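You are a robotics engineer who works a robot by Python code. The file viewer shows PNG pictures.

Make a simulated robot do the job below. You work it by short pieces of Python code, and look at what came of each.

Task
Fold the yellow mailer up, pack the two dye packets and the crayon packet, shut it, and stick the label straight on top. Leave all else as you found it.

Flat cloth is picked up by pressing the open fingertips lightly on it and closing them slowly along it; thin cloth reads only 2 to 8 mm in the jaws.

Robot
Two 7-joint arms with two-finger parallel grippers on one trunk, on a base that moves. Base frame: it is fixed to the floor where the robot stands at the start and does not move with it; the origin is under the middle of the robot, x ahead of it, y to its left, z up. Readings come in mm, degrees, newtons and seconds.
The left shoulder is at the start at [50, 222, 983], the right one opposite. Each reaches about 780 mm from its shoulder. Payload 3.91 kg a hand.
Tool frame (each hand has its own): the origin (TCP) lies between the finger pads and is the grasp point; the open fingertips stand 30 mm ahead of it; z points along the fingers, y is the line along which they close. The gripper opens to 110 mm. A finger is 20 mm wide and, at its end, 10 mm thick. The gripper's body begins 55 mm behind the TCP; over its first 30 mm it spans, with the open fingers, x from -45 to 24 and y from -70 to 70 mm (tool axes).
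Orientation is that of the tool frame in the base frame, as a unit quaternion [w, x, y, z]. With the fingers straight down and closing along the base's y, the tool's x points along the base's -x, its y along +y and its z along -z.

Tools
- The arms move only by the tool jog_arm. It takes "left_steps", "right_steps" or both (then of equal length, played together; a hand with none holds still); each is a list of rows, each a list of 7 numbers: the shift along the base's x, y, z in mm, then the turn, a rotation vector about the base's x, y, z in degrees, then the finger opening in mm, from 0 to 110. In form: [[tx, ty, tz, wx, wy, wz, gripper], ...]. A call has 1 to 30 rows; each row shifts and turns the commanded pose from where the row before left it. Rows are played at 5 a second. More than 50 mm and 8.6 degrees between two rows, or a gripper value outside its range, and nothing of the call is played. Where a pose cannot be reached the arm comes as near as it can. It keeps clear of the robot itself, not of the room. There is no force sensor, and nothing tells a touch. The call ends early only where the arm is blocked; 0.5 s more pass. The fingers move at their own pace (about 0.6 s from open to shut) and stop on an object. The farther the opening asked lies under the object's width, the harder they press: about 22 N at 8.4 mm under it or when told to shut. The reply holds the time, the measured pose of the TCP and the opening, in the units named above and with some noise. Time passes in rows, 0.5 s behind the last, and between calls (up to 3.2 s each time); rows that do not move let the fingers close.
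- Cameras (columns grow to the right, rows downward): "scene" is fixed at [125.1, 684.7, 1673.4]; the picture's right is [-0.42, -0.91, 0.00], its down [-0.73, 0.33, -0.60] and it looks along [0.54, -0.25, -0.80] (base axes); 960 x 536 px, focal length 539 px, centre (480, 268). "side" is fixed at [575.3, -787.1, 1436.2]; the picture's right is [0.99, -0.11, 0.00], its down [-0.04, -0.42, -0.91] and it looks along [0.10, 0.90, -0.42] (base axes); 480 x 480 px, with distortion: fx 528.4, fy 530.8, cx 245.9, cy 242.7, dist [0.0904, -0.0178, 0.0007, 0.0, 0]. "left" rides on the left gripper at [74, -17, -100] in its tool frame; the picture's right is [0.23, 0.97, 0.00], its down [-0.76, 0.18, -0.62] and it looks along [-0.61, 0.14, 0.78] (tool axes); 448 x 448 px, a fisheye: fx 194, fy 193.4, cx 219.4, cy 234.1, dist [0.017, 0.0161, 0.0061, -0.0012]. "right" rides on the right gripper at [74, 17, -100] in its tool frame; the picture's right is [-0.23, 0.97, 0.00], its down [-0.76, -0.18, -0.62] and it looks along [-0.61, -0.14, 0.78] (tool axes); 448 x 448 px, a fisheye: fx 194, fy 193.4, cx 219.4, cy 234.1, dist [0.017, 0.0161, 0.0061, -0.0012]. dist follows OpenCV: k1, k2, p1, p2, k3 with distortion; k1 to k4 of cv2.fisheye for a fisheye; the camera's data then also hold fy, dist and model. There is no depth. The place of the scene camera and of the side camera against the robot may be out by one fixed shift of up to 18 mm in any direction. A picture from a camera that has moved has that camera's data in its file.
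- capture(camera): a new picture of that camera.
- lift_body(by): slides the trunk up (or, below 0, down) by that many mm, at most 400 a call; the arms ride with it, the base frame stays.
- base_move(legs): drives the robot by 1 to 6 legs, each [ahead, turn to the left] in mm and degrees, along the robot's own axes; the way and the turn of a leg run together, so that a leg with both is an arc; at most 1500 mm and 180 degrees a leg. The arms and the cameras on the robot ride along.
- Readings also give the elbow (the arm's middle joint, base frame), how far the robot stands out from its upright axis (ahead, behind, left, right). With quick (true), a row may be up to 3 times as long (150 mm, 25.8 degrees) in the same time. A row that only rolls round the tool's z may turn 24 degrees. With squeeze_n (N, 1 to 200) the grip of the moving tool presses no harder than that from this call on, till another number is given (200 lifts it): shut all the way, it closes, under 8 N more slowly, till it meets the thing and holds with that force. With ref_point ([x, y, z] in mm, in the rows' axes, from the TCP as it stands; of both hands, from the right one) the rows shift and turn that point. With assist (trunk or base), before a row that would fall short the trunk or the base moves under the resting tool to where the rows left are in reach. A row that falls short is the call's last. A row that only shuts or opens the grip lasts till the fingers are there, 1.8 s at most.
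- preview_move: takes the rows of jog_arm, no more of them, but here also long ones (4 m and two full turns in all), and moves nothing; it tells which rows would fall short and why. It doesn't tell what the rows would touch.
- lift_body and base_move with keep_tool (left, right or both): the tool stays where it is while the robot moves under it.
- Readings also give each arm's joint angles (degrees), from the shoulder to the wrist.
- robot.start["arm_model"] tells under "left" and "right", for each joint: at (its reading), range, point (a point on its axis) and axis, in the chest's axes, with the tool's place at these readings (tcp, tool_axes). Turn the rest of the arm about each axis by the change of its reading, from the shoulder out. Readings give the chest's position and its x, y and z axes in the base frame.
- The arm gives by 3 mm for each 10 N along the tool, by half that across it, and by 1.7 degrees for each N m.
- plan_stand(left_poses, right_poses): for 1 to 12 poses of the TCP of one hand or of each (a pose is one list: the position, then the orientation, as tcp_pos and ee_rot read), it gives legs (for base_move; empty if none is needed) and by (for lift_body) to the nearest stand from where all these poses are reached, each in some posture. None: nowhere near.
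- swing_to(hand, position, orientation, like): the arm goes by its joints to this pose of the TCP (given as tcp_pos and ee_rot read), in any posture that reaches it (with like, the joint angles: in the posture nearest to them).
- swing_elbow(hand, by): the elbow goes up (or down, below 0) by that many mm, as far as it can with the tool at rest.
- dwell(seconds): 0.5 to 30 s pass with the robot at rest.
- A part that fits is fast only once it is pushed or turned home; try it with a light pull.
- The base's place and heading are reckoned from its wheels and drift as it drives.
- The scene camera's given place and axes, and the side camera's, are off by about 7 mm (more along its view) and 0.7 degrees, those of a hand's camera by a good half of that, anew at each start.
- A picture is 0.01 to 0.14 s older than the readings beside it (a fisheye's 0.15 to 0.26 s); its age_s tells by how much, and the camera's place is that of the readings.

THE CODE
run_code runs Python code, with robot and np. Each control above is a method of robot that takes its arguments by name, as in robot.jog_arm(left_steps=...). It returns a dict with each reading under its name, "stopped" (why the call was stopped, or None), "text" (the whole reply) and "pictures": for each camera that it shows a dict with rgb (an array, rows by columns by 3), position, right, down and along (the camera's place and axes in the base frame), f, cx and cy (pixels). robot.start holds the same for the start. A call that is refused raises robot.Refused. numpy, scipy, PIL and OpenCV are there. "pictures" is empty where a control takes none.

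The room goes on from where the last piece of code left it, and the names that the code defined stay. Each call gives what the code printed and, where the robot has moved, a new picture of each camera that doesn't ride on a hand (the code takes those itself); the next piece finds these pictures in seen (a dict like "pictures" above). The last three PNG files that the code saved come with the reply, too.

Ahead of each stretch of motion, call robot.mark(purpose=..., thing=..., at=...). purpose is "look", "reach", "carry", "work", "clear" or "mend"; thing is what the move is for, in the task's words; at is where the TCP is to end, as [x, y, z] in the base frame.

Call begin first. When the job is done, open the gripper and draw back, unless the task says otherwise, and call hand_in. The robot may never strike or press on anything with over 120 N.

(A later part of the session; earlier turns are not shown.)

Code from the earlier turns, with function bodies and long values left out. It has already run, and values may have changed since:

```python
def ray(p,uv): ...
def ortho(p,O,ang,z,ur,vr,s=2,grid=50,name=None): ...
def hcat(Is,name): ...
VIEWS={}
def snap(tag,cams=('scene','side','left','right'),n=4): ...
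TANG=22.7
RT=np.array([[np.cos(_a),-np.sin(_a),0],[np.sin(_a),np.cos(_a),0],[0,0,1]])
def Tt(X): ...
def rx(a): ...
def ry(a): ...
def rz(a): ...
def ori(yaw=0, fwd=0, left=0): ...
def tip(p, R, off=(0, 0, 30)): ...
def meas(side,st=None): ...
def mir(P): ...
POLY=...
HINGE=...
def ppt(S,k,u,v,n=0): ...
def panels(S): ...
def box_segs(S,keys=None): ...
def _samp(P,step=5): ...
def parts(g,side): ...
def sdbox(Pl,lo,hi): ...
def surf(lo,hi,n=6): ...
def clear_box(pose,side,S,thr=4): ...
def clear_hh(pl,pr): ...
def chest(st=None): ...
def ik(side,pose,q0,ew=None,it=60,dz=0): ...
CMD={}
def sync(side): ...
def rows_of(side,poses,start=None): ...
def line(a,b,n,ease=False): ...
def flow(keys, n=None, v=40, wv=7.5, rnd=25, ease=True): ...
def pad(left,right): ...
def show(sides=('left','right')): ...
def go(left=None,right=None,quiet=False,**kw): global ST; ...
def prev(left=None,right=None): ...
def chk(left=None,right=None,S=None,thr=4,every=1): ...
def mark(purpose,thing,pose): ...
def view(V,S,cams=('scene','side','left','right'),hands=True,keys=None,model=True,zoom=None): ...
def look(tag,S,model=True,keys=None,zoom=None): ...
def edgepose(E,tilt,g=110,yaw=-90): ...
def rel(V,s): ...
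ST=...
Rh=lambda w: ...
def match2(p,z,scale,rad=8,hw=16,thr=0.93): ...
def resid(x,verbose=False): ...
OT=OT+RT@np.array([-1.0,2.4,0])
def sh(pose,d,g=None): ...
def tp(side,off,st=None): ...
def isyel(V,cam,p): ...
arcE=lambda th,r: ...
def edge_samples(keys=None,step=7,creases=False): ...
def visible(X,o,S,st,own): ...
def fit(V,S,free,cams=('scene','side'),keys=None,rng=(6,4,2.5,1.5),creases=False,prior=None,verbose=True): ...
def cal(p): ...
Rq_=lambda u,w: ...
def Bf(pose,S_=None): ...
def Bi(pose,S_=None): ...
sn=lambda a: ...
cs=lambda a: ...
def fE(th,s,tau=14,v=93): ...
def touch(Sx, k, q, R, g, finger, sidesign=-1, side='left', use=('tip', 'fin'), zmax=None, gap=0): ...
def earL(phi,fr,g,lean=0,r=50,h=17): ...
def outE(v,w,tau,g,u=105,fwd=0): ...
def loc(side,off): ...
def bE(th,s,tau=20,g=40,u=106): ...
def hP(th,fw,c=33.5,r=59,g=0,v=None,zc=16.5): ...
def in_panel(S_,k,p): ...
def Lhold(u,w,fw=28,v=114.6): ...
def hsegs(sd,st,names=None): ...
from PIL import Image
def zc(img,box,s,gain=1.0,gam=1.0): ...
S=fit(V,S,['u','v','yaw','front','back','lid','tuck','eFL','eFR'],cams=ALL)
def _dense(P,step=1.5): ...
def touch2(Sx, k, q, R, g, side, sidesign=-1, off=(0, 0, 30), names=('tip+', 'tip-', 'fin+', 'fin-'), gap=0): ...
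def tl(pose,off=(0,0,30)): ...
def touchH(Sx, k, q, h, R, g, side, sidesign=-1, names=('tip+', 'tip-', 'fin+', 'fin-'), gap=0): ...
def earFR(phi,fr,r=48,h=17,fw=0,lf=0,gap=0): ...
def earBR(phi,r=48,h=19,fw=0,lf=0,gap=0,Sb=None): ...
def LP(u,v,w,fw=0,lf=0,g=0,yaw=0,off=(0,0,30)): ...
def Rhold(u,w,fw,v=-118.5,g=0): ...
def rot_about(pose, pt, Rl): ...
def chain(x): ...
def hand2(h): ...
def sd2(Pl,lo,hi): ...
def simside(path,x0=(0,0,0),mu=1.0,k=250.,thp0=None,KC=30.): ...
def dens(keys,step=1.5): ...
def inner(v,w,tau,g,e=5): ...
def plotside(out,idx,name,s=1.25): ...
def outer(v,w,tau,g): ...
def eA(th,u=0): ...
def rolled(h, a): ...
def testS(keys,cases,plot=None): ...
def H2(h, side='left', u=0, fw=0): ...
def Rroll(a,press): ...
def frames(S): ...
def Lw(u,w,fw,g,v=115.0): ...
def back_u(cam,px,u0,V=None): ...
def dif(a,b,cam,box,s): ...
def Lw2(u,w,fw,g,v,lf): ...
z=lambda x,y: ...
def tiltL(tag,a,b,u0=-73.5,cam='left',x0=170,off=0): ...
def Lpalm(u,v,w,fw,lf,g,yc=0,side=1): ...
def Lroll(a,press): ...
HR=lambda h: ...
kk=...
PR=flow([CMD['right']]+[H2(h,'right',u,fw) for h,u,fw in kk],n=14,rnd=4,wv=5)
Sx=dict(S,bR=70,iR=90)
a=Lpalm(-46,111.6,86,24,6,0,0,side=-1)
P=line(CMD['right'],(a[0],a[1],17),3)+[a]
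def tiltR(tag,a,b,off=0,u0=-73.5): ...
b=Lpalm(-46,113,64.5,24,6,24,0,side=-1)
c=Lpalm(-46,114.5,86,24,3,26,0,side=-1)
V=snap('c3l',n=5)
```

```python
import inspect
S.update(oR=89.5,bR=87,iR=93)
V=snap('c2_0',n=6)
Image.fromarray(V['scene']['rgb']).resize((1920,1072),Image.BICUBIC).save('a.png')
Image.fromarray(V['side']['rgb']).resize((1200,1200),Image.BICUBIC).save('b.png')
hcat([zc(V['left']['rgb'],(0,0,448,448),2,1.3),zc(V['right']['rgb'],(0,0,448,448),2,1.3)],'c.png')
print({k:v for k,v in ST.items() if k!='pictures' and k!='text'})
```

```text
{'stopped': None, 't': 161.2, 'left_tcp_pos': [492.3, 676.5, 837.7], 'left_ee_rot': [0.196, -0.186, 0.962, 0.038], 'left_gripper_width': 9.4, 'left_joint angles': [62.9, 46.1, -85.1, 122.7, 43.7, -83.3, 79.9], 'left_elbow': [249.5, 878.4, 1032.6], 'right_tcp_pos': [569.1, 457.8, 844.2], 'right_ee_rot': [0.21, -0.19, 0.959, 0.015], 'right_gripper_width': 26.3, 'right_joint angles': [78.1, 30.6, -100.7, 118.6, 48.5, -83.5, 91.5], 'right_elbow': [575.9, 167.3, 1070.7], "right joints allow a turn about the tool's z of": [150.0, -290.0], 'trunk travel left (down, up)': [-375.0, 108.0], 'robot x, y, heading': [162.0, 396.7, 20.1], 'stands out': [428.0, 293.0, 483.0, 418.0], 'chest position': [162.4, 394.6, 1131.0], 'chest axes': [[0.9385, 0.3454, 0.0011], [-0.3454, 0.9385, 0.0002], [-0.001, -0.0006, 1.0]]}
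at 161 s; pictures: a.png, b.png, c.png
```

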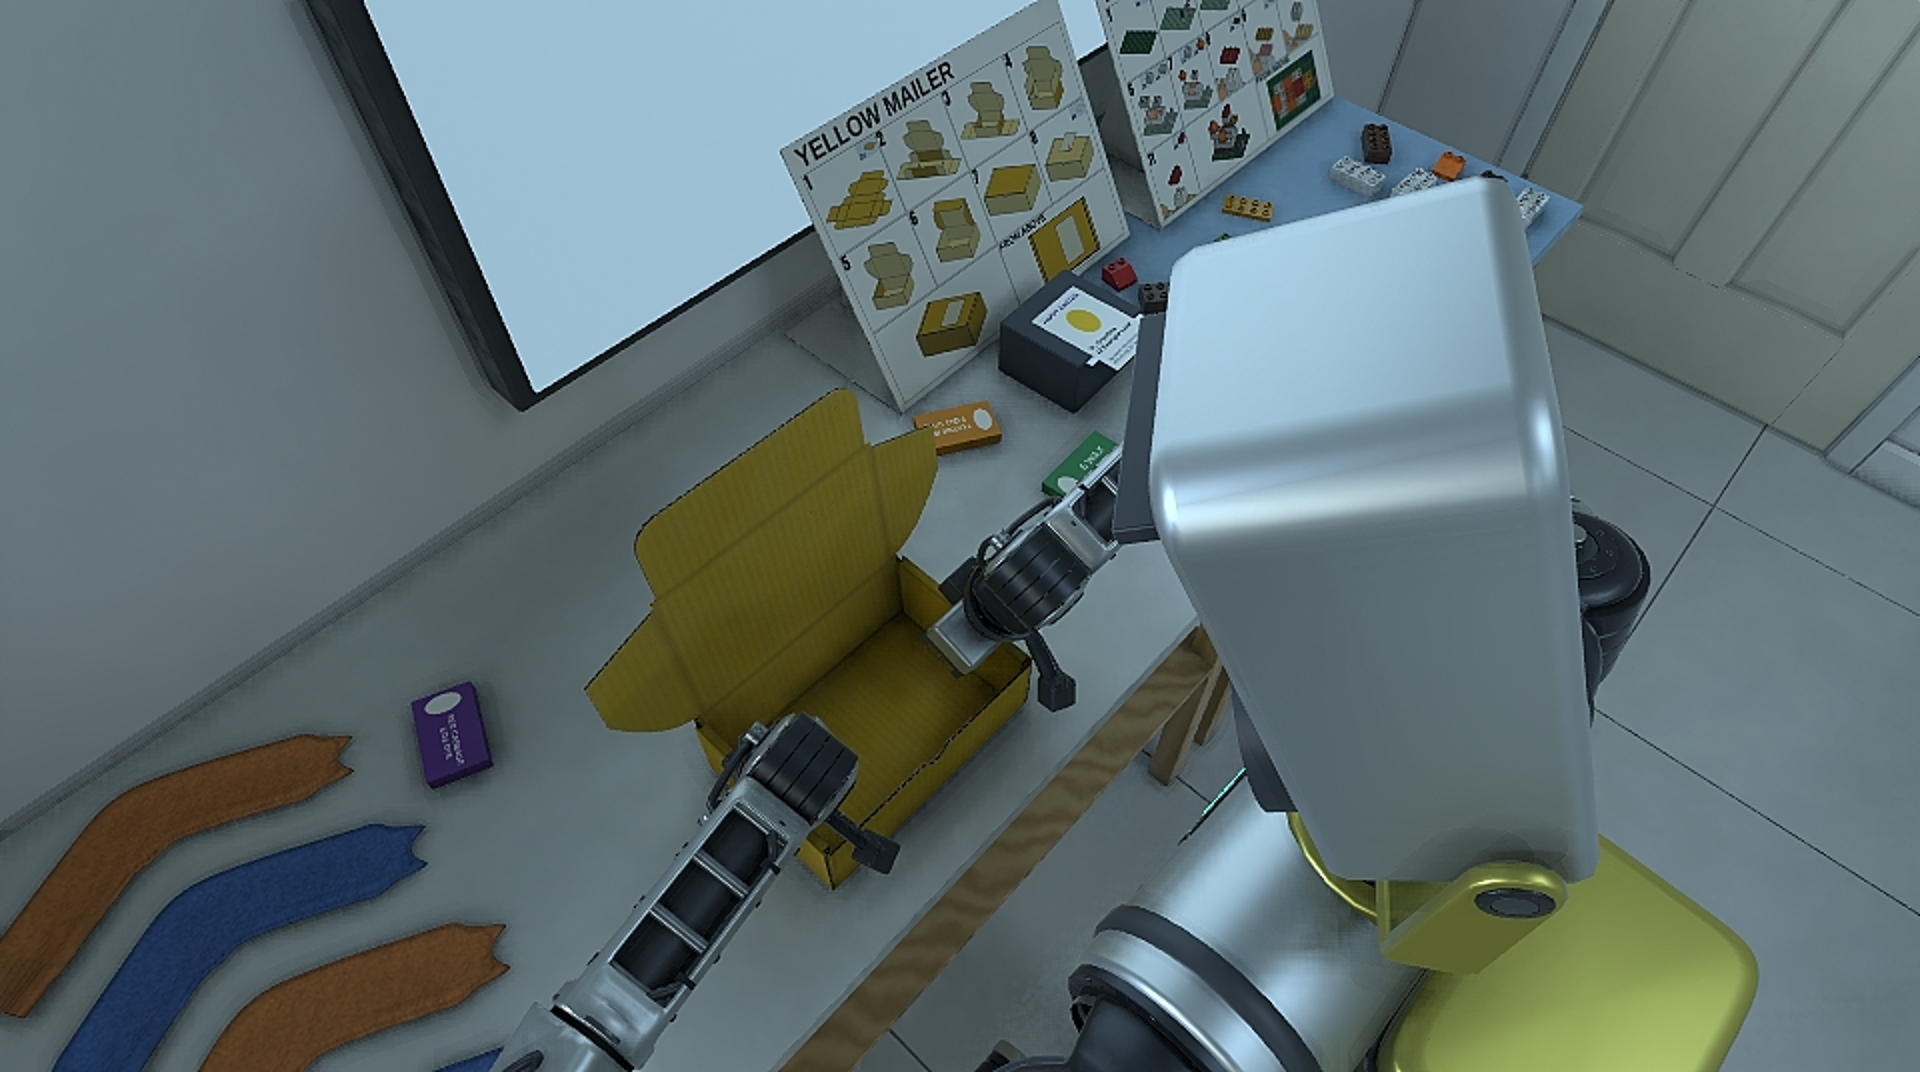

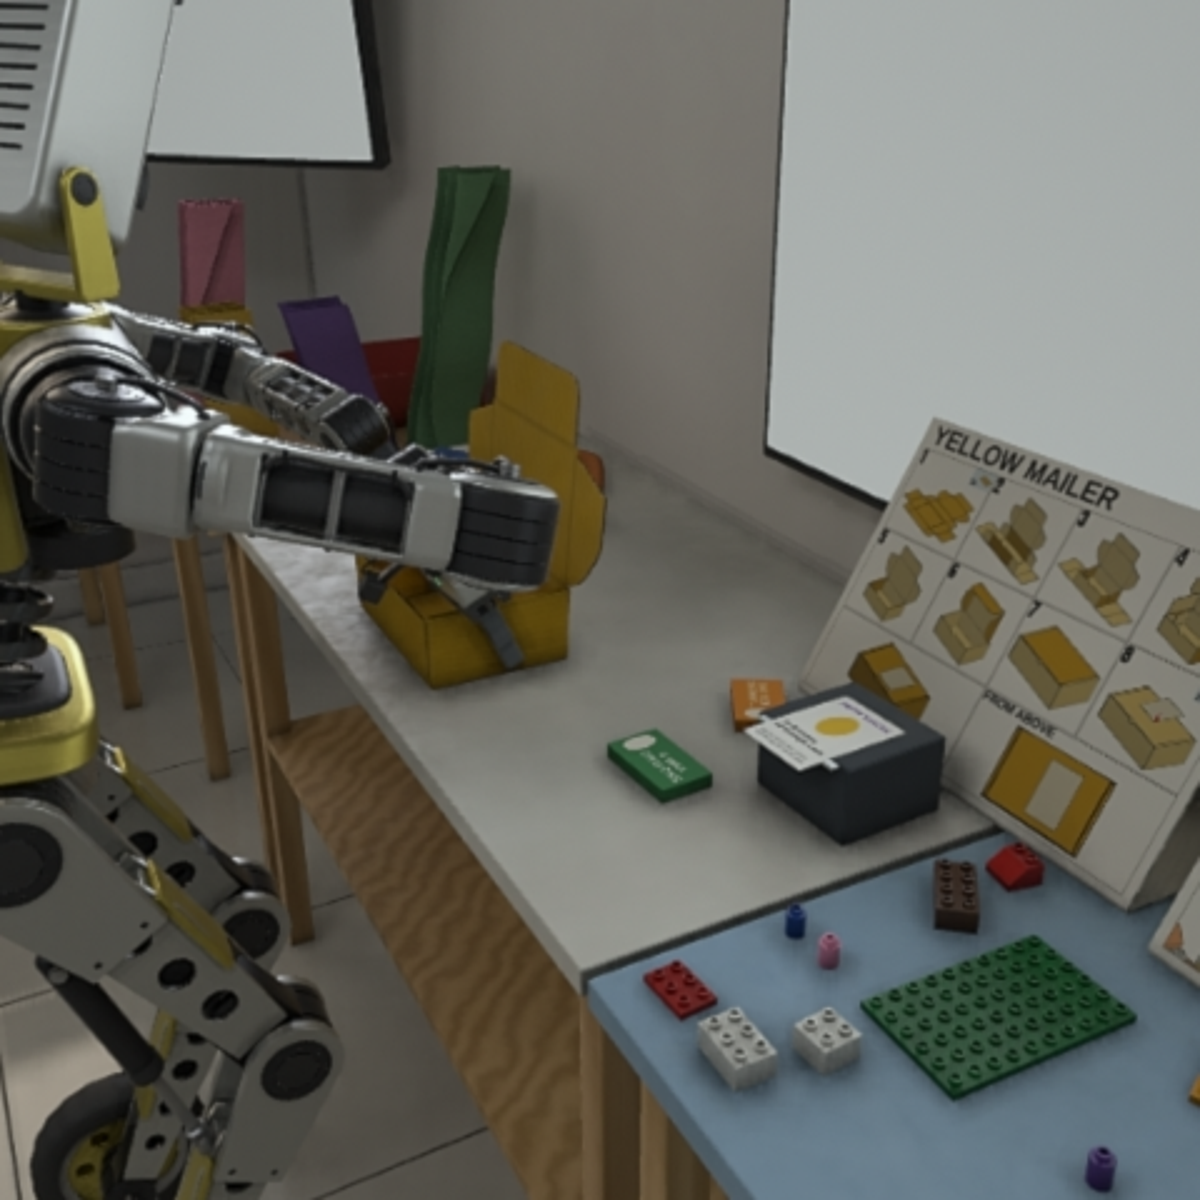

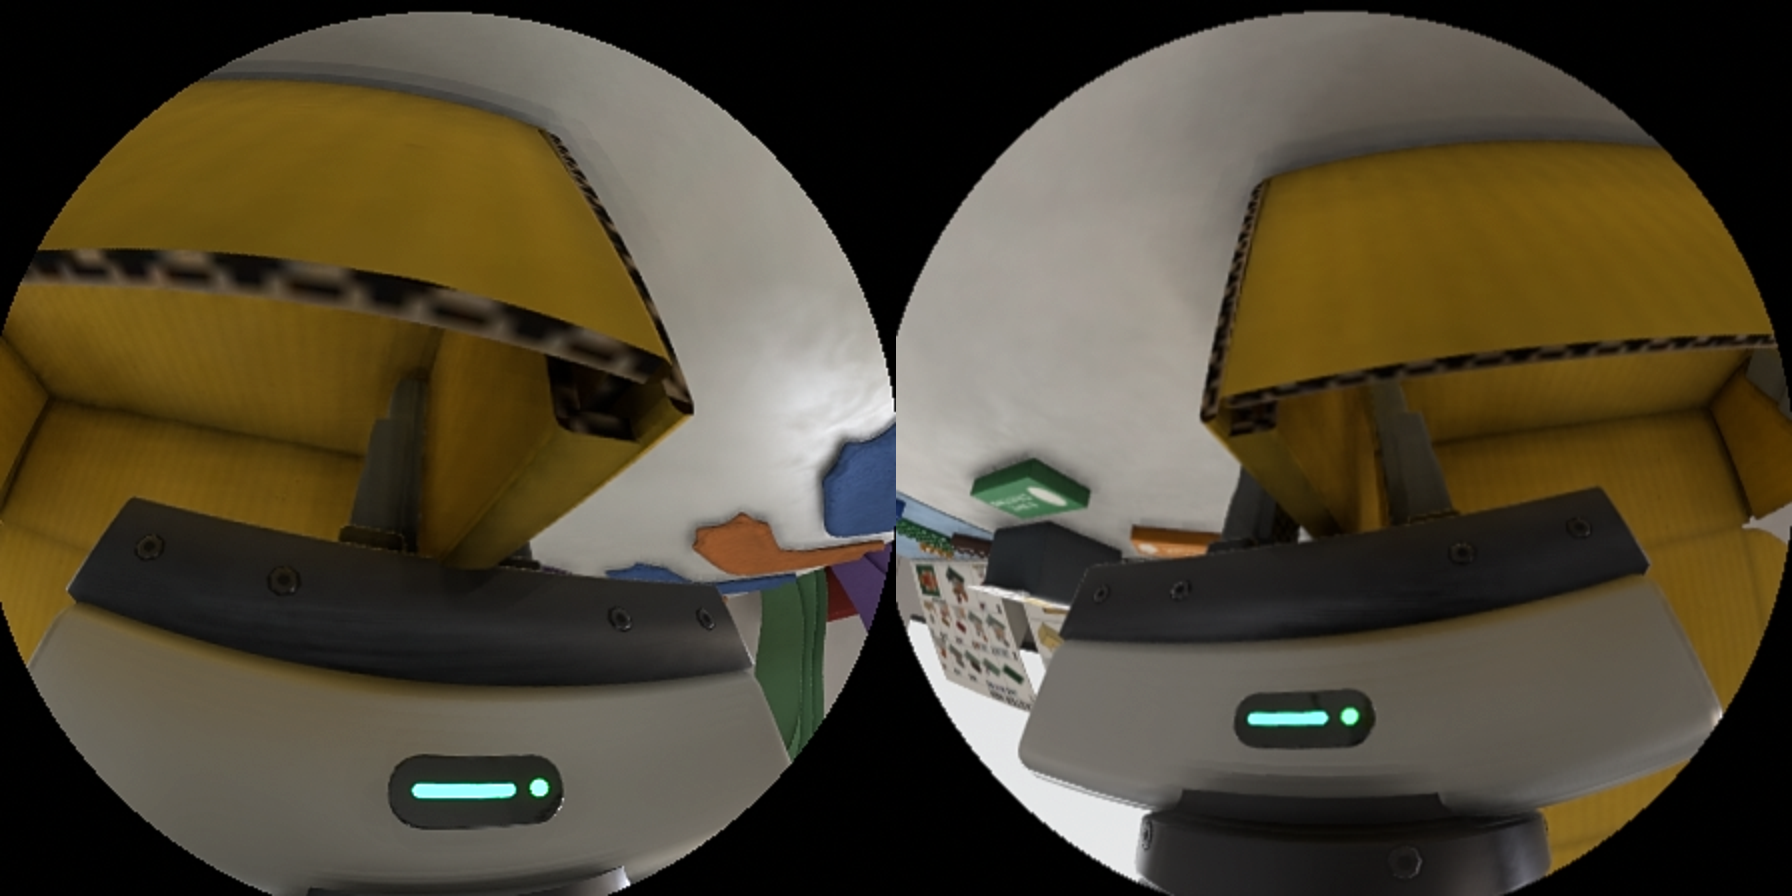

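```python
print(VIEWS.keys())
ps=cal(V['scene']); pd=cal(V['side'])
I1=ortho(ps,OT,TANG,800+16,(130,290),(170,330),s=5,grid=20)
hcat([I1],'a.png')
I2=ortho(ps,OT,TANG,800+16,(-100,200),(-450,-240),s=4,grid=20)
I3=ortho(pd,OT,TANG,800+16,(-100,200),(-450,-240),s=4,grid=20)
hcat([I2,I3],'b.png')
hcat([zc(V['scene']['rgb'],(195,330,260,400),12,1.5),zc(V['scene']['rgb'],(445,190,565,260),8,1.5)],'c.png')
```

```text
dict_keys(['v0', 'v1', 'v2', 'v2b', 'v3', 'v4', 'v5', 'v6', 'v7a', 'v7b', 'v7c', 'v8', 'v9', 'v10', 'v11', 'v12', 'v13', 'v14', 'v15', 'v16', 'v17', 'v18', 'v19', 'v20', 'v21', 'v22', 'v23', 'v24', 'v25', 'v26', 'v27', 'v28', 'c2a', 'c2b', 'c2c', 'c2d', 'c2e', 'c2f', 'c2g', 'c2h', 'c2i', 'c2j', 'c2k', 'c2l', 'c2m', 'c2n', 'c2o', 'c2p', 'c2q', 'c2r', 'c2s', 'c2t', 'c2u', 'c2v', 'c2w', 'c2x', 'c2y', 'c2z', 'c3a', 'c3b', 'c3c', 'c3d', 'c3e', 'c3f', 'c3h', 'c3i', 'c3j', 'c3k', 'c3l', 'c2_0'])
at 161 s; pictures: a.png, b.png, c.png
```

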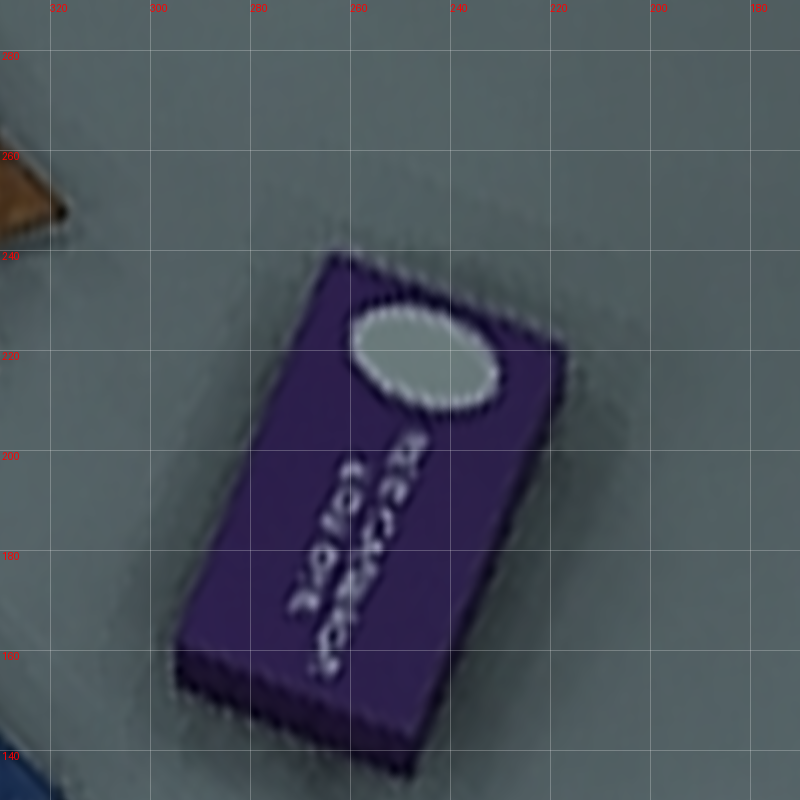

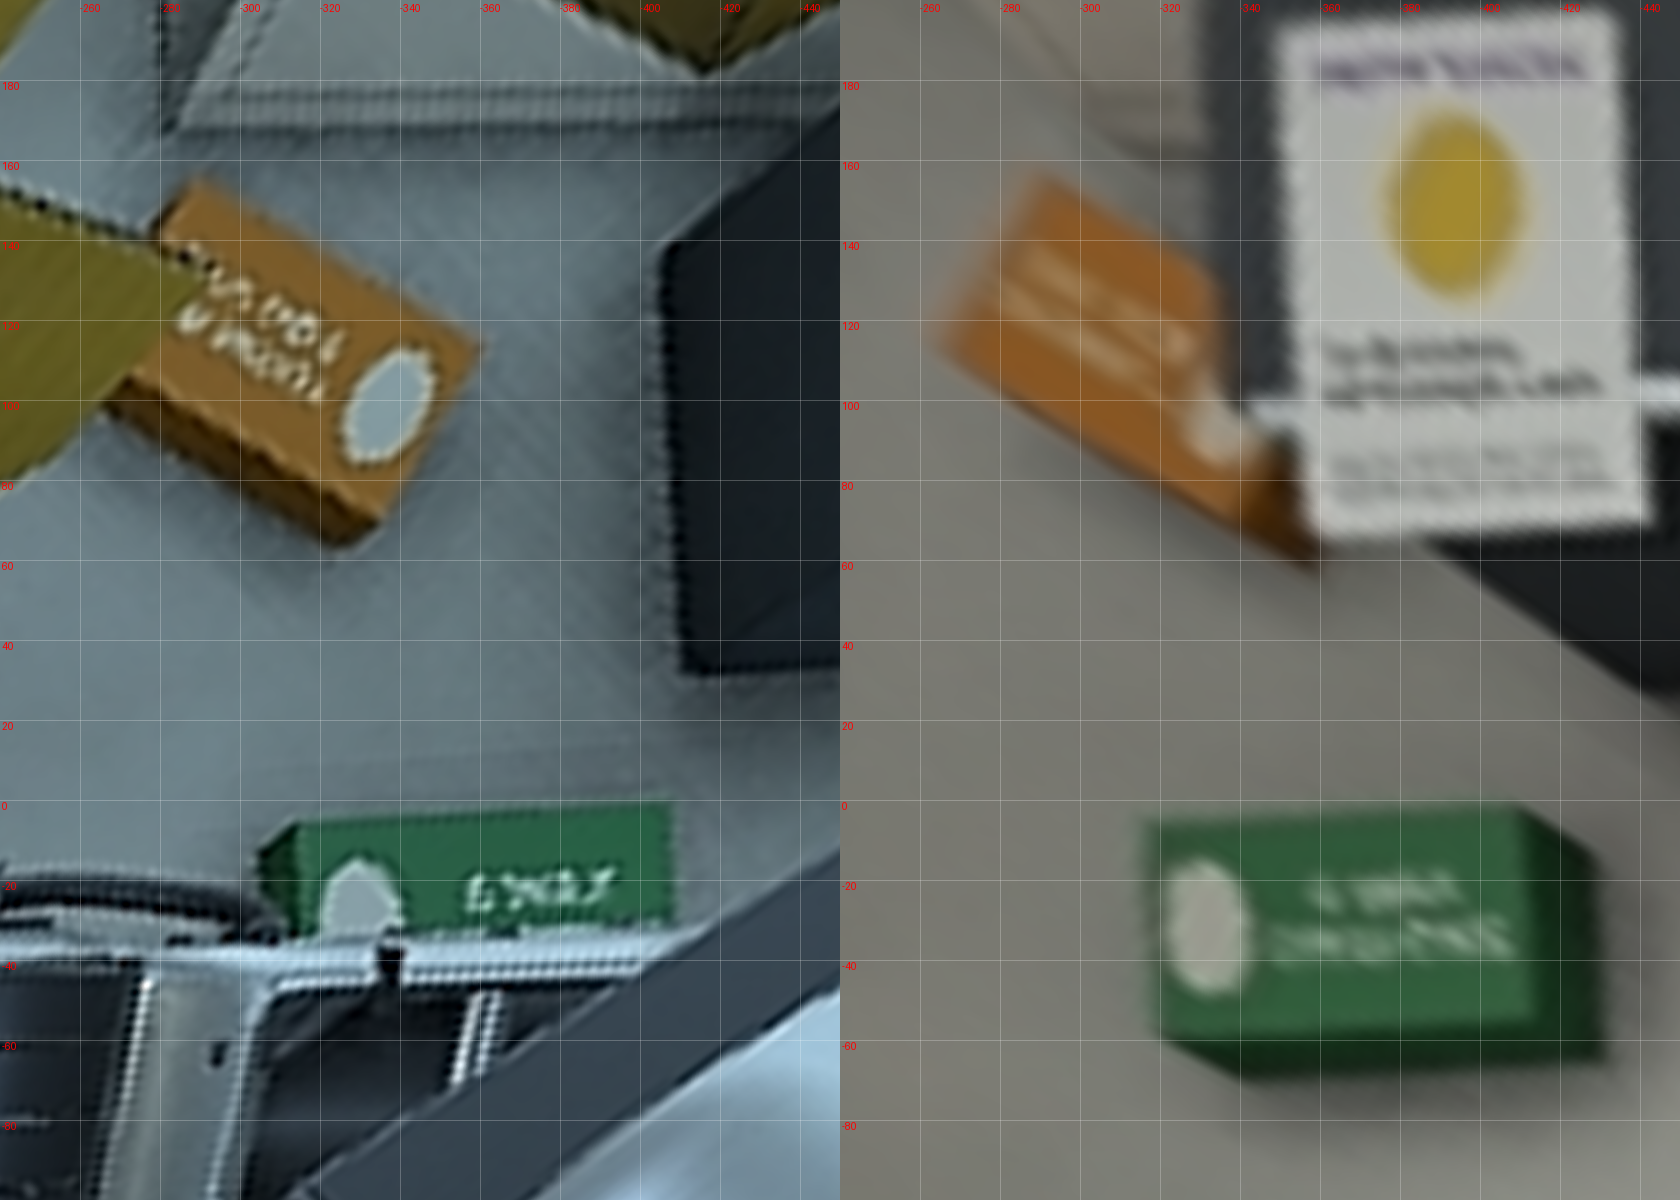

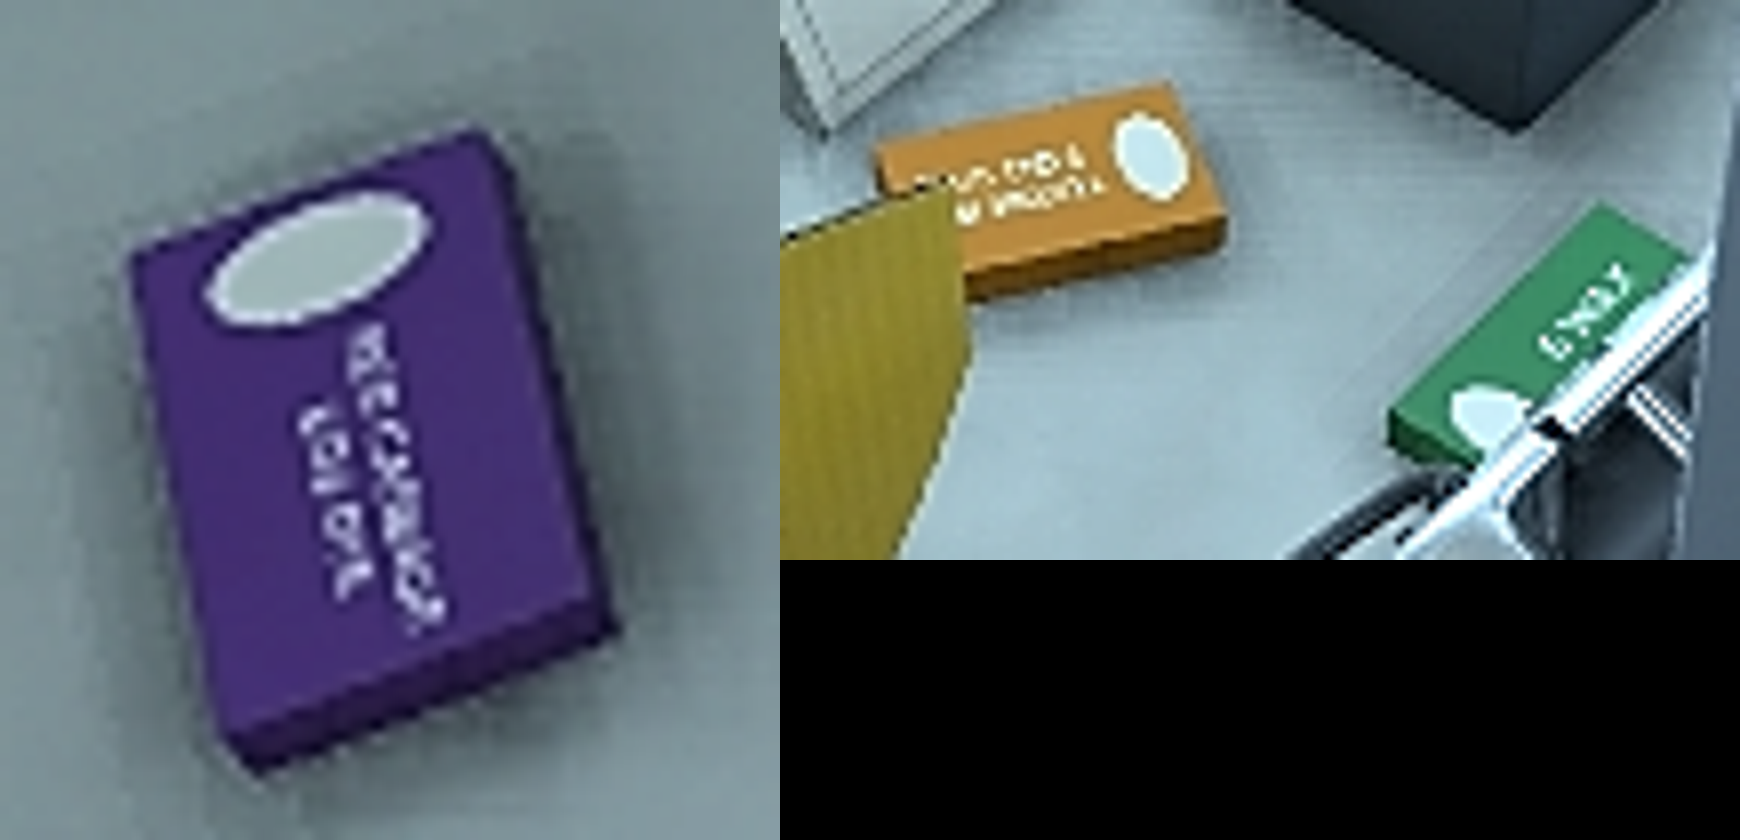

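```python
am=robot.start['arm_model']
for sd in('left','right'):
    m=am[sd]
    print(sd,[j['range'] for j in (m['joints'] if 'joints' in m else m) if isinstance(j,dict)] if not isinstance(m,dict) or 'joints' in m else m)
P=parts(10,'left')
print(type(P)); 
try:
    for k in P: print(k, P[k] if isinstance(P,dict) else '')
except Exception as e: print(e)
import dis
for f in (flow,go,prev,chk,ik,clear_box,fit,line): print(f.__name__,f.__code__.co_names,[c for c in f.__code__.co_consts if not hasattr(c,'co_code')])
Is=view(V,S,zoom={'scene':((330,250,540,460),5),'side':((135,195,245,285),9)})
hcat(Is[:2],'a.png'); hcat(Is[2:],'b.png')
hcat([zc(V['side']['rgb'],(135,195,245,285),9,1.6),zc(V['scene']['rgb'],(330,250,540,460),4.5,1.8)],'c.png')
```

```text
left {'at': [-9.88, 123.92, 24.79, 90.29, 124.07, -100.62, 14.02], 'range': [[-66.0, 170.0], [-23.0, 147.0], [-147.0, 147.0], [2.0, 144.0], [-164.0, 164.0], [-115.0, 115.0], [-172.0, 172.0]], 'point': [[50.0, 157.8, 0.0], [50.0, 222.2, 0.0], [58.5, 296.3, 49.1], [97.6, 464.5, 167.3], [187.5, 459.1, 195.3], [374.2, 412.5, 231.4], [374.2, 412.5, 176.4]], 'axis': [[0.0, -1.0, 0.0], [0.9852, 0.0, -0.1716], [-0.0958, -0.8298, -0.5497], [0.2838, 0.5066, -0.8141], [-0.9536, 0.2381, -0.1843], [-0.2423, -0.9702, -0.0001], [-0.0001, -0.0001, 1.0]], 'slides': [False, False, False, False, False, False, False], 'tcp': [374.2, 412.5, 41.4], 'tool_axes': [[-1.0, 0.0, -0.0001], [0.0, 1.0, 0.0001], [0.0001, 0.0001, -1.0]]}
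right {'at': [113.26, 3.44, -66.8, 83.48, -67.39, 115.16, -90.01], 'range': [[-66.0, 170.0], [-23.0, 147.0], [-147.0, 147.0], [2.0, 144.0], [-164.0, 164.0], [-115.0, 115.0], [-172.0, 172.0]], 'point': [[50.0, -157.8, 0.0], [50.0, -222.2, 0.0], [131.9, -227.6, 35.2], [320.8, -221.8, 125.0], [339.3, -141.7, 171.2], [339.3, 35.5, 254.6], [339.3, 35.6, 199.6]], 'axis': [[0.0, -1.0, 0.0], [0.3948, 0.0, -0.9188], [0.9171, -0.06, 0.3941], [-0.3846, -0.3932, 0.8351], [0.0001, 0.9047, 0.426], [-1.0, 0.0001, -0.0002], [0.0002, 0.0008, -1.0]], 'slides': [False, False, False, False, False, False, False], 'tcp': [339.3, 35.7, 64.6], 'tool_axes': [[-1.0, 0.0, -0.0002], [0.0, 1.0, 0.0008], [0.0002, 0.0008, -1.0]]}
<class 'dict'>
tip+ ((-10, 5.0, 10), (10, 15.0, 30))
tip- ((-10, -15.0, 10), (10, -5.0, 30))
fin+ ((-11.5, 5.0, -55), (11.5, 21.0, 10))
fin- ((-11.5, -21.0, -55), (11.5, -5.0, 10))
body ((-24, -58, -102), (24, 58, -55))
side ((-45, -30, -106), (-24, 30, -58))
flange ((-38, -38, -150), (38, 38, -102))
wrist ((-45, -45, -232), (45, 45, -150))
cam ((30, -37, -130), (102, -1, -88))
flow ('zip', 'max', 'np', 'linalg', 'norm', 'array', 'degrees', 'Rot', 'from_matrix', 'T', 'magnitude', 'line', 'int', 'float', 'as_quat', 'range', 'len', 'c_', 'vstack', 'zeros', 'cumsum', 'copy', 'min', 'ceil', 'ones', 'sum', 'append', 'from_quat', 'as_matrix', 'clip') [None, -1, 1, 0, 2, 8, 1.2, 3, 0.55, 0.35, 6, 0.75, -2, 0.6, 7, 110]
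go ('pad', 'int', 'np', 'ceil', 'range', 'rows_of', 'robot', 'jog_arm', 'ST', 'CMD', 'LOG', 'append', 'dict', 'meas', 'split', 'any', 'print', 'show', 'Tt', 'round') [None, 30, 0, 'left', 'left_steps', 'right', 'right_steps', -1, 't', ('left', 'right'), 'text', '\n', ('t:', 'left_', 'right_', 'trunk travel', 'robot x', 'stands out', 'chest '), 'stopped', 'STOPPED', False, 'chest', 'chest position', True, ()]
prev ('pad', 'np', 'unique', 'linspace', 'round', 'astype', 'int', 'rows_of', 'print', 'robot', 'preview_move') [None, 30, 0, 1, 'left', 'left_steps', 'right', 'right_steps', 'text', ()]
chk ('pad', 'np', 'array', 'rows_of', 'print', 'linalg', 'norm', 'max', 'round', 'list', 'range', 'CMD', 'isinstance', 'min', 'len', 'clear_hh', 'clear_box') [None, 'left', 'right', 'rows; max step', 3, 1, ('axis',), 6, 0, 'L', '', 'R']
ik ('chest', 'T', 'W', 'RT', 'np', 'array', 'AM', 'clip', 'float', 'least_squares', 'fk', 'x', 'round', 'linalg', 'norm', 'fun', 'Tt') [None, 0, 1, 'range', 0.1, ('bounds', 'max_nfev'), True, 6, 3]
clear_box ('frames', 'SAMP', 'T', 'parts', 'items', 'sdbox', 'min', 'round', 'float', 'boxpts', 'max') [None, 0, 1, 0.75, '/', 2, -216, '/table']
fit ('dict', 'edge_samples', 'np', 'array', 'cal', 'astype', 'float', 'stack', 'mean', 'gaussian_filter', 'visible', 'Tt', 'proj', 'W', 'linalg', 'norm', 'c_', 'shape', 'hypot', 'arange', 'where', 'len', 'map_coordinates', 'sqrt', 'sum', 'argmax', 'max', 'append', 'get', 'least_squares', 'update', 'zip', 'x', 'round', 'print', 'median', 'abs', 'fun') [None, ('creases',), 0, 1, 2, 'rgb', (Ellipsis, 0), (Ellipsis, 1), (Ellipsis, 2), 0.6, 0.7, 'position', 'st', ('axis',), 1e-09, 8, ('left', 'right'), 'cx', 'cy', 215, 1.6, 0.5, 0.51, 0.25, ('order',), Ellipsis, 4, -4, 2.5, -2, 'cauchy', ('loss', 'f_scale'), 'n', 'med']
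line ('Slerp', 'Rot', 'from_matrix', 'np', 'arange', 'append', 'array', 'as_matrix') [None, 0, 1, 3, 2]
at 161 s; pictures: b.png, c.png
```

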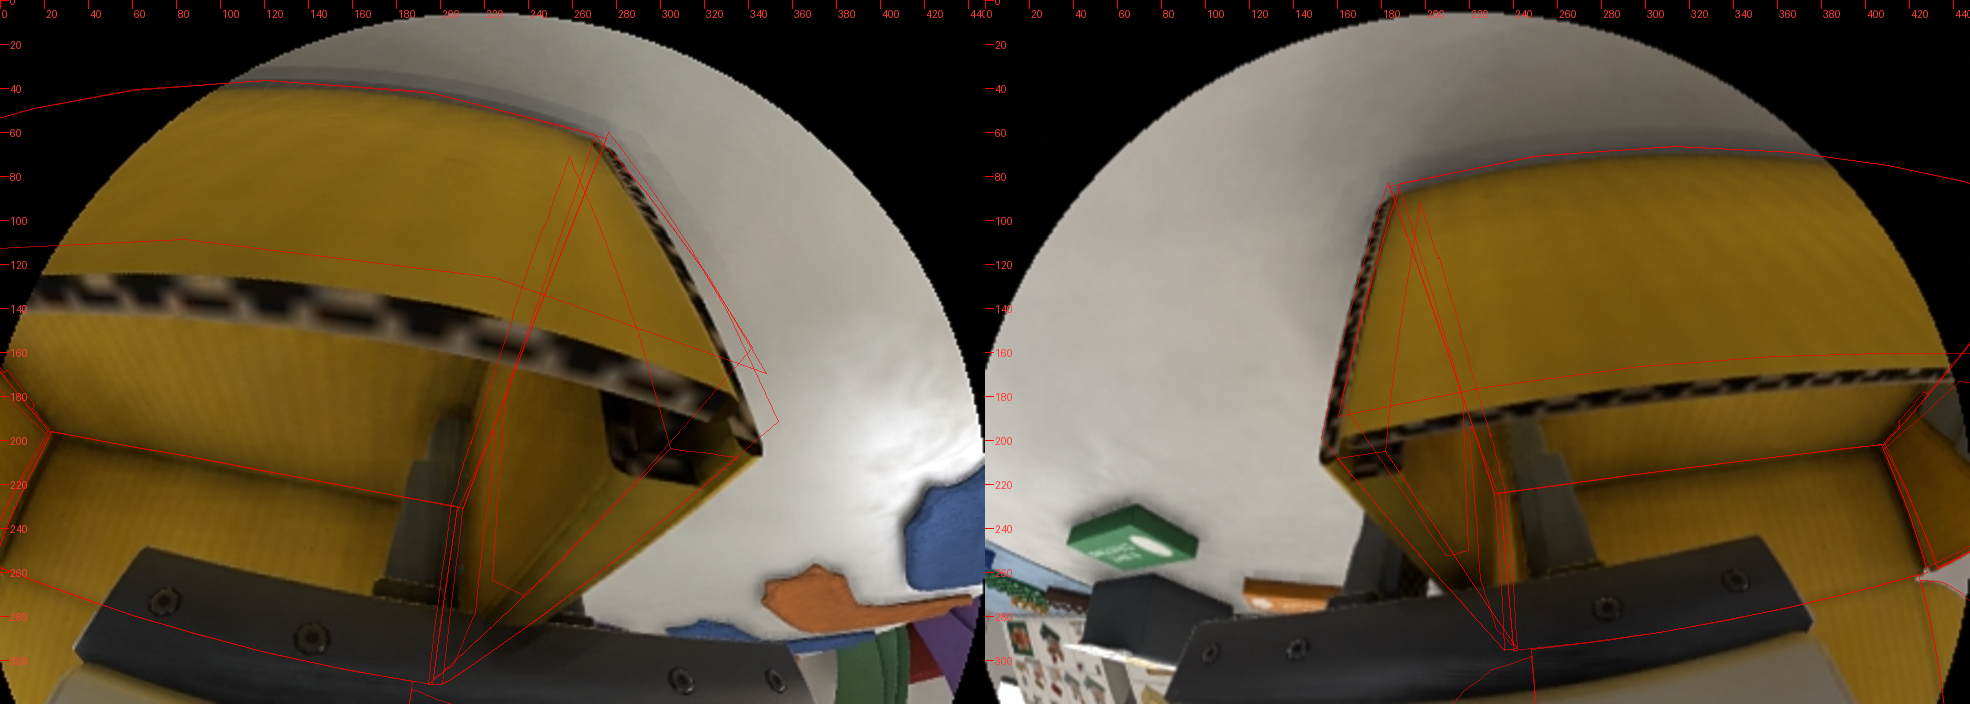

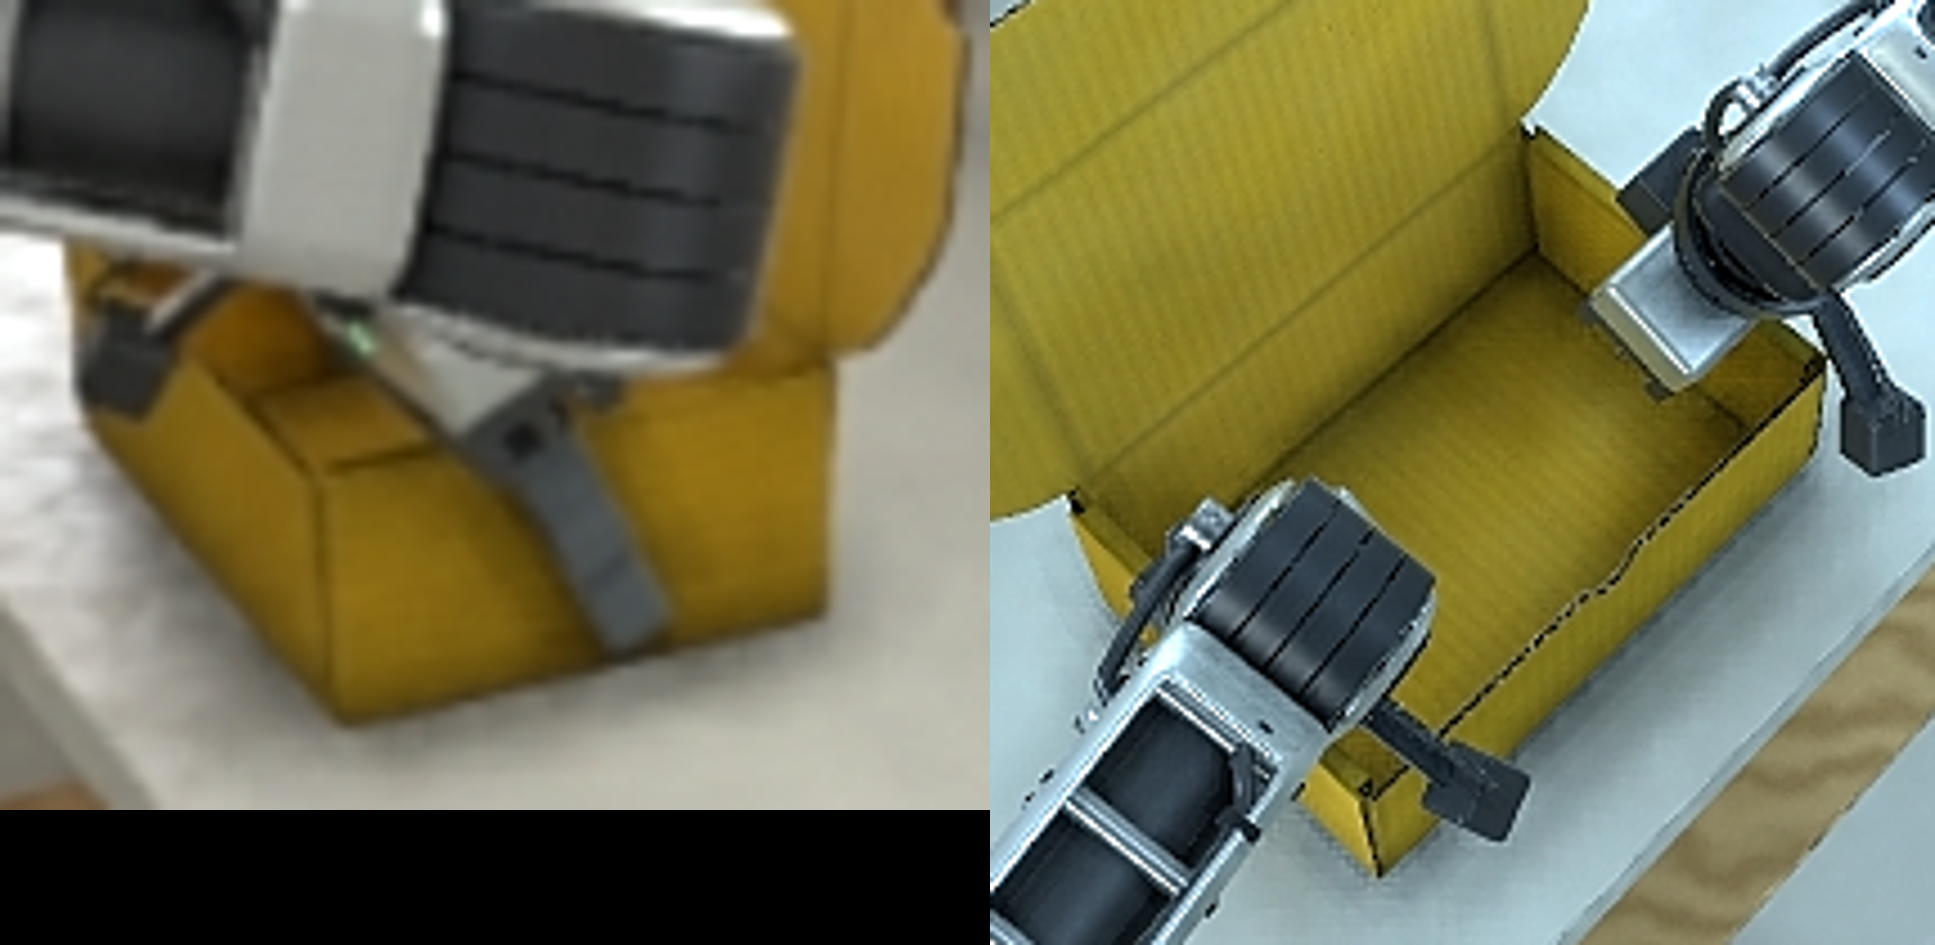

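```python
F=frames(S)
print(type(F))
for k,v in F.items(): print(k,[np.round(x,2).tolist() if isinstance(x,np.ndarray) else x for x in v] if isinstance(v,(tuple,list)) else np.round(v,2).tolist())
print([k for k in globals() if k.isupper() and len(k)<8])
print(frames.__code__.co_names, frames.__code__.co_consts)
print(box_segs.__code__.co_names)
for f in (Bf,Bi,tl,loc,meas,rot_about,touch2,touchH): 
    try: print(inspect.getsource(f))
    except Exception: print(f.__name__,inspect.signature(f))
```

```text
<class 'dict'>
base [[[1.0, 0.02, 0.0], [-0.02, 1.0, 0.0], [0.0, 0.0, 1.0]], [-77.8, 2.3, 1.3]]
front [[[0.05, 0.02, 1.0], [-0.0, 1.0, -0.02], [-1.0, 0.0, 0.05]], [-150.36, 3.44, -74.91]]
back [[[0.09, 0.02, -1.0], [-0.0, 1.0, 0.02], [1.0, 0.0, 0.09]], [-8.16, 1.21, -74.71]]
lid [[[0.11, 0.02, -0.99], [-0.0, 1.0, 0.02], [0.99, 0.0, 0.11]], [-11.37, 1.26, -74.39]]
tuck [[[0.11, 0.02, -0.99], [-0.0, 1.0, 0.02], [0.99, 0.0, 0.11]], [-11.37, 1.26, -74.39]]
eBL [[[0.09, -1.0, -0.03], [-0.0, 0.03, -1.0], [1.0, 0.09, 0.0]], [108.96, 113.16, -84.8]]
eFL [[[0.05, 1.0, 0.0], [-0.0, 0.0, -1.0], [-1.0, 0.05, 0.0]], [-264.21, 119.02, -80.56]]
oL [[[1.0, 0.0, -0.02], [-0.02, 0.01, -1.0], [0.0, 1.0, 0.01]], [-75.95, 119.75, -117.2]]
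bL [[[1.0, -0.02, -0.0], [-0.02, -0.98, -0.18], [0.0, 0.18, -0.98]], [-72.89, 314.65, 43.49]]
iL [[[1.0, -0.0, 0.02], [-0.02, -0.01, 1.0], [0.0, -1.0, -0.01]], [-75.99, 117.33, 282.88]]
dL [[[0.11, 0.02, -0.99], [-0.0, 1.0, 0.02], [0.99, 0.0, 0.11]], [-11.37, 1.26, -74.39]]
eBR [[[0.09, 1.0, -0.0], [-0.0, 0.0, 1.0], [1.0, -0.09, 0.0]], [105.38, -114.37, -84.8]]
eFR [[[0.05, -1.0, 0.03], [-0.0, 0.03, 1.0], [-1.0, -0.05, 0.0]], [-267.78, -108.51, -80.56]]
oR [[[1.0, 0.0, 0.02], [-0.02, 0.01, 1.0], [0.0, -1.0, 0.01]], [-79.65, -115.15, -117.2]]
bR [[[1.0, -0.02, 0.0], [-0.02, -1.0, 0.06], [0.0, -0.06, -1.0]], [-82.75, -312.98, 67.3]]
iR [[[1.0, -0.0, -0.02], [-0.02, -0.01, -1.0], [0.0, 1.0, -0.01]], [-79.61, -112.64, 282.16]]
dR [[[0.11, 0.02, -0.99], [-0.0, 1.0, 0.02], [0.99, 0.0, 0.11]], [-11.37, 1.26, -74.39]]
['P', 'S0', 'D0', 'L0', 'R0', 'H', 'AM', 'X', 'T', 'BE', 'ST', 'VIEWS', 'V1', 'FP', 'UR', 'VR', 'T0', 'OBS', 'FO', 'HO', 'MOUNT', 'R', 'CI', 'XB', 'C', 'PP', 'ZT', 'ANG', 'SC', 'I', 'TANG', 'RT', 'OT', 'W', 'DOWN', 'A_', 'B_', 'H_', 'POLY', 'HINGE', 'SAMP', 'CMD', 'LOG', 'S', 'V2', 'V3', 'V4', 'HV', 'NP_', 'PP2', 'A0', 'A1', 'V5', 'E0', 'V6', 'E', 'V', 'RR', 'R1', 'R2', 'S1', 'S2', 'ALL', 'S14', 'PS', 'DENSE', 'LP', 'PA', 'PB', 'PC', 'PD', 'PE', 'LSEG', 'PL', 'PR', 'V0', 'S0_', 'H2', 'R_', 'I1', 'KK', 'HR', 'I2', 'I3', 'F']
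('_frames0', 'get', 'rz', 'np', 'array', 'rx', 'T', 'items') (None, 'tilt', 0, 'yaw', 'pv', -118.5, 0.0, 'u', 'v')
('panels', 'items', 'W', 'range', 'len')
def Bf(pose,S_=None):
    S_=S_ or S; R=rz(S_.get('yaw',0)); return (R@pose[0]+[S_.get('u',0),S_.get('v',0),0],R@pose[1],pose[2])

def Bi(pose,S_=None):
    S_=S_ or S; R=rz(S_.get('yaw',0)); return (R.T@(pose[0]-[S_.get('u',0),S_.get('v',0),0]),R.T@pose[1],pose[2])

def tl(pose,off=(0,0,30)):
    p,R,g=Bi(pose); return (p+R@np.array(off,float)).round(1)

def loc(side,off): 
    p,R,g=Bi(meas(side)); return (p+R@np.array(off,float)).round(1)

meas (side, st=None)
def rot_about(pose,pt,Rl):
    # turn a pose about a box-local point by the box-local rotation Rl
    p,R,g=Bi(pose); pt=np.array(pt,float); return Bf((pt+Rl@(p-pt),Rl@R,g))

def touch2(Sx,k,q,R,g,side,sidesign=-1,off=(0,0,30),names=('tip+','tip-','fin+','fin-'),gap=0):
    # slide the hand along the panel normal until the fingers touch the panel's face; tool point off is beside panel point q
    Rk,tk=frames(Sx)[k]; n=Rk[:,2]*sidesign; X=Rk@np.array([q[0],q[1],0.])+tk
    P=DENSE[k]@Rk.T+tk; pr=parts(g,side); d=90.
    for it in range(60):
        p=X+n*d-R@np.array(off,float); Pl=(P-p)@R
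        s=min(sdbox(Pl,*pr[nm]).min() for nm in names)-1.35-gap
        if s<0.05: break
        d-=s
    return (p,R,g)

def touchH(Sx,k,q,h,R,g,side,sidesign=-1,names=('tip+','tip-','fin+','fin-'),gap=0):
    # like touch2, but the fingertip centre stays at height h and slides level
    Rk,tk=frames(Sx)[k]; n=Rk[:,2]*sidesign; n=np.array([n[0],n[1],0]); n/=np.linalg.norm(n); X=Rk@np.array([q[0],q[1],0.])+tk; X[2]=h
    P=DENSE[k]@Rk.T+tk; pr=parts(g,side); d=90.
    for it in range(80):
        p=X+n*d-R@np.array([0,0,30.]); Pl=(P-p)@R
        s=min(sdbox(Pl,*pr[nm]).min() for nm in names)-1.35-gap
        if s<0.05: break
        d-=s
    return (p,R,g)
at 161 s; pictures: none, as the robot has not moved
```

```python
print({k:(v) for k,v in HINGE.items()})
print({k:np.round(POLY[k],1).tolist() for k in('back','lid','tuck','dL','front')})
def PP_(Sx,k,q):
    Rk,tk=frames(Sx)[k]; return Rk@np.array([q[0],q[1],q[2] if len(q)>2 else 0.])+tk
def flap_pose(Sx,side,s=112,d=50,g=0,back=0,phi=0):
    # pinch of a dust flap from its front edge; s along the lid from its hinge, d from the flap's root
    k='dL' if side=='left' else 'dR'; sg=1 if side=='left' else -1
    Rk,tk=frames(Sx)[k]
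    ex=Rk[:,0]; ed=Rk[:,1]*sg
    z=-(ex*cs(phi)+ed*sn(phi)); x=ed*cs(phi)-ex*sn(phi); y=np.cross(z,x)
    R=np.c_[x,y,z]; X=Rk@np.array([154.3+s,sg*(108+d),0])+tk
    return (X-z*(30+back),R,g)
def tuck_pose(Sx,t=46,depth=14,g=0,back=0,flip=1,phi=0):
    Rk,tk=frames(Sx)['tuck']
    z=Rk[:,1]*cs(phi)-Rk[:,0]*sn(phi); x=(Rk[:,0]*cs(phi)+Rk[:,1]*sn(phi))*flip; y=np.cross(z,x)
    X=Rk@np.array([304.3+t,-102+depth,0])+tk
    return (X-z*(30+back),np.c_[x,y,z],g)
def seq(side,poses,q0=None,dz=0):
    q=np.array(ST[side+'_joint angles']) if q0 is None else q0
    for nm,p in poses:
        q,e,el=ik(side,p,q,dz=dz); print(side[0],nm,np.round(q).astype(int).tolist(),'err',e,'elbow',np.round(el).astype(int).tolist(),'wrist',np.round(p[0]-190*p[1][:,2]).astype(int).tolist())
    return q
for du in (0,80):
  for dz in (0,100):
    print('--- du',du,'dz',dz)
    Sx=dict(S,u=S['u']+du)
    ps_=[('flap0',flap_pose(Sx,'left')),('flap95',flap_pose(dict(Sx,dL=95),'left')),('lid70',flap_pose(dict(Sx,dL=93,lid=25),'left')),('lid42',flap_pose(dict(Sx,dL=91,lid=53),'left'))]
    seq('left',ps_,dz=dz)
```

```text
{'front': ('base', (-76.3, 0), (0, 1, 0)), 'back': ('base', (76.3, 0), (0, -1, 0)), 'lid': ('back', (154.3, 0), (0, -1, 0)), 'tuck': ('lid', (304.3, 0), (0, -1, 0)), 'eBL': ('back', (0, 115.8), (1, 0, 0)), 'eFL': ('front', (0, 115.8), (1, 0, 0)), 'oL': ('base', (0, 118.5), (1, 0, 0)), 'bL': ('oL', (0, 196.5), (1, 0, 0)), 'iL': ('bL', (0, 202.5), (1, 0, 0)), 'dL': ('lid', (0, 108), (1, 0, 0)), 'eBR': ('back', (0, -115.8), (-1, 0, 0)), 'eFR': ('front', (0, -115.8), (-1, 0, 0)), 'oR': ('base', (0, -118.5), (-1, 0, 0)), 'bR': ('oR', (0, -196.5), (-1, 0, 0)), 'iR': ('bR', (0, -202.5), (-1, 0, 0)), 'dR': ('lid', (0, -108), (-1, 0, 0))}
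{'back': [[76.3, -115.8], [154.3, -115.8], [154.3, 115.8], [76.3, 115.8]], 'lid': [[154.3, -108.0], [304.3, -108.0], [304.3, 108.0], [154.3, 108.0]], 'tuck': [[304.3, -102.0], [358.0, -102.0], [370.0, -96.0], [376.0, -85.0], [376.0, 85.0], [370.0, 96.0], [358.0, 102.0], [304.3, 102.0]], 'dL': [[157.5, 108.0], [298.0, 108.0], [274.0, 176.5], [221.0, 176.5], [190.0, 157.0], [171.0, 140.0], [162.0, 126.0]], 'front': [[-76.3, -115.8], [-76.3, 115.8], [-154.3, 115.8], [-154.3, 11.0], [-146.0, 6.0], [-144.0, 0.0], [-146.0, -6.0], [-154.3, -11.0], [-154.3, -115.8]]}
--- du 0 dz 0
l flap0 [91, 35, -77, 80, 93, -108, -43] err 0.0 elbow [-163, 349, 342] wrist [44, 158, 409]
l flap95 [101, 34, -90, 92, 105, -99, 65] err 0.0 elbow [-165, 344, 382] wrist [-7, 105, 414]
l lid70 [99, 46, -90, 129, 79, -89, 87] err 0.0 elbow [-197, 394, 367] wrist [-154, 109, 374]
l lid42 [46, 36, -69, 144, 13, -115, 79] err 26.3 elbow [-230, 356, 163] wrist [-273, 113, 264]
--- du 0 dz 100
l flap0 [80, 37, -79, 82, 86, -98, -44] err 0.0 elbow [-168, 354, 393] wrist [44, 158, 409]
l flap95 [75, 34, -73, 94, 84, -103, 65] err 0.0 elbow [-166, 342, 371] wrist [-7, 105, 414]
l lid70 [66, 45, -77, 128, 54, -94, 83] err 0.0 elbow [-208, 391, 345] wrist [-154, 109, 374]
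l lid42 [51, 47, -98, 139, -3, -94, 98] err 0.0 elbow [-247, 399, 291] wrist [-273, 113, 264]
--- du 80 dz 0
l flap0 [92, 20, -74, 46, 83, -109, -62] err 0.0 elbow [-134, 274, 347] wrist [124, 158, 409]
l flap95 [89, 22, -70, 66, 85, -112, 50] err 0.0 elbow [-136, 285, 332] wrist [73, 105, 414]
l lid70 [79, 39, -69, 111, 68, -99, 70] err 0.0 elbow [-176, 367, 294] wrist [-74, 109, 374]
l lid42 [66, 47, -81, 136, 24, -92, 86] err 0.0 elbow [-216, 400, 245] wrist [-193, 113, 264]
--- du 80 dz 100
l flap0 [82, 21, -77, 49, 81, -99, -61] err 0.0 elbow [-137, 282, 398] wrist [124, 158, 409]
l flap95 [71, 21, -59, 69, 68, -109, 48] err 0.0 elbow [-147, 280, 349] wrist [73, 105, 414]
l lid70 [56, 37, -60, 111, 49, -97, 65] err 0.0 elbow [-203, 357, 302] wrist [-74, 109, 374]
l lid42 [39, 45, -74, 127, 3, -83, 80] err 0.0 elbow [-267, 392, 261] wrist [-193, 113, 264]
at 161 s; pictures: none, as the robot has not moved
```

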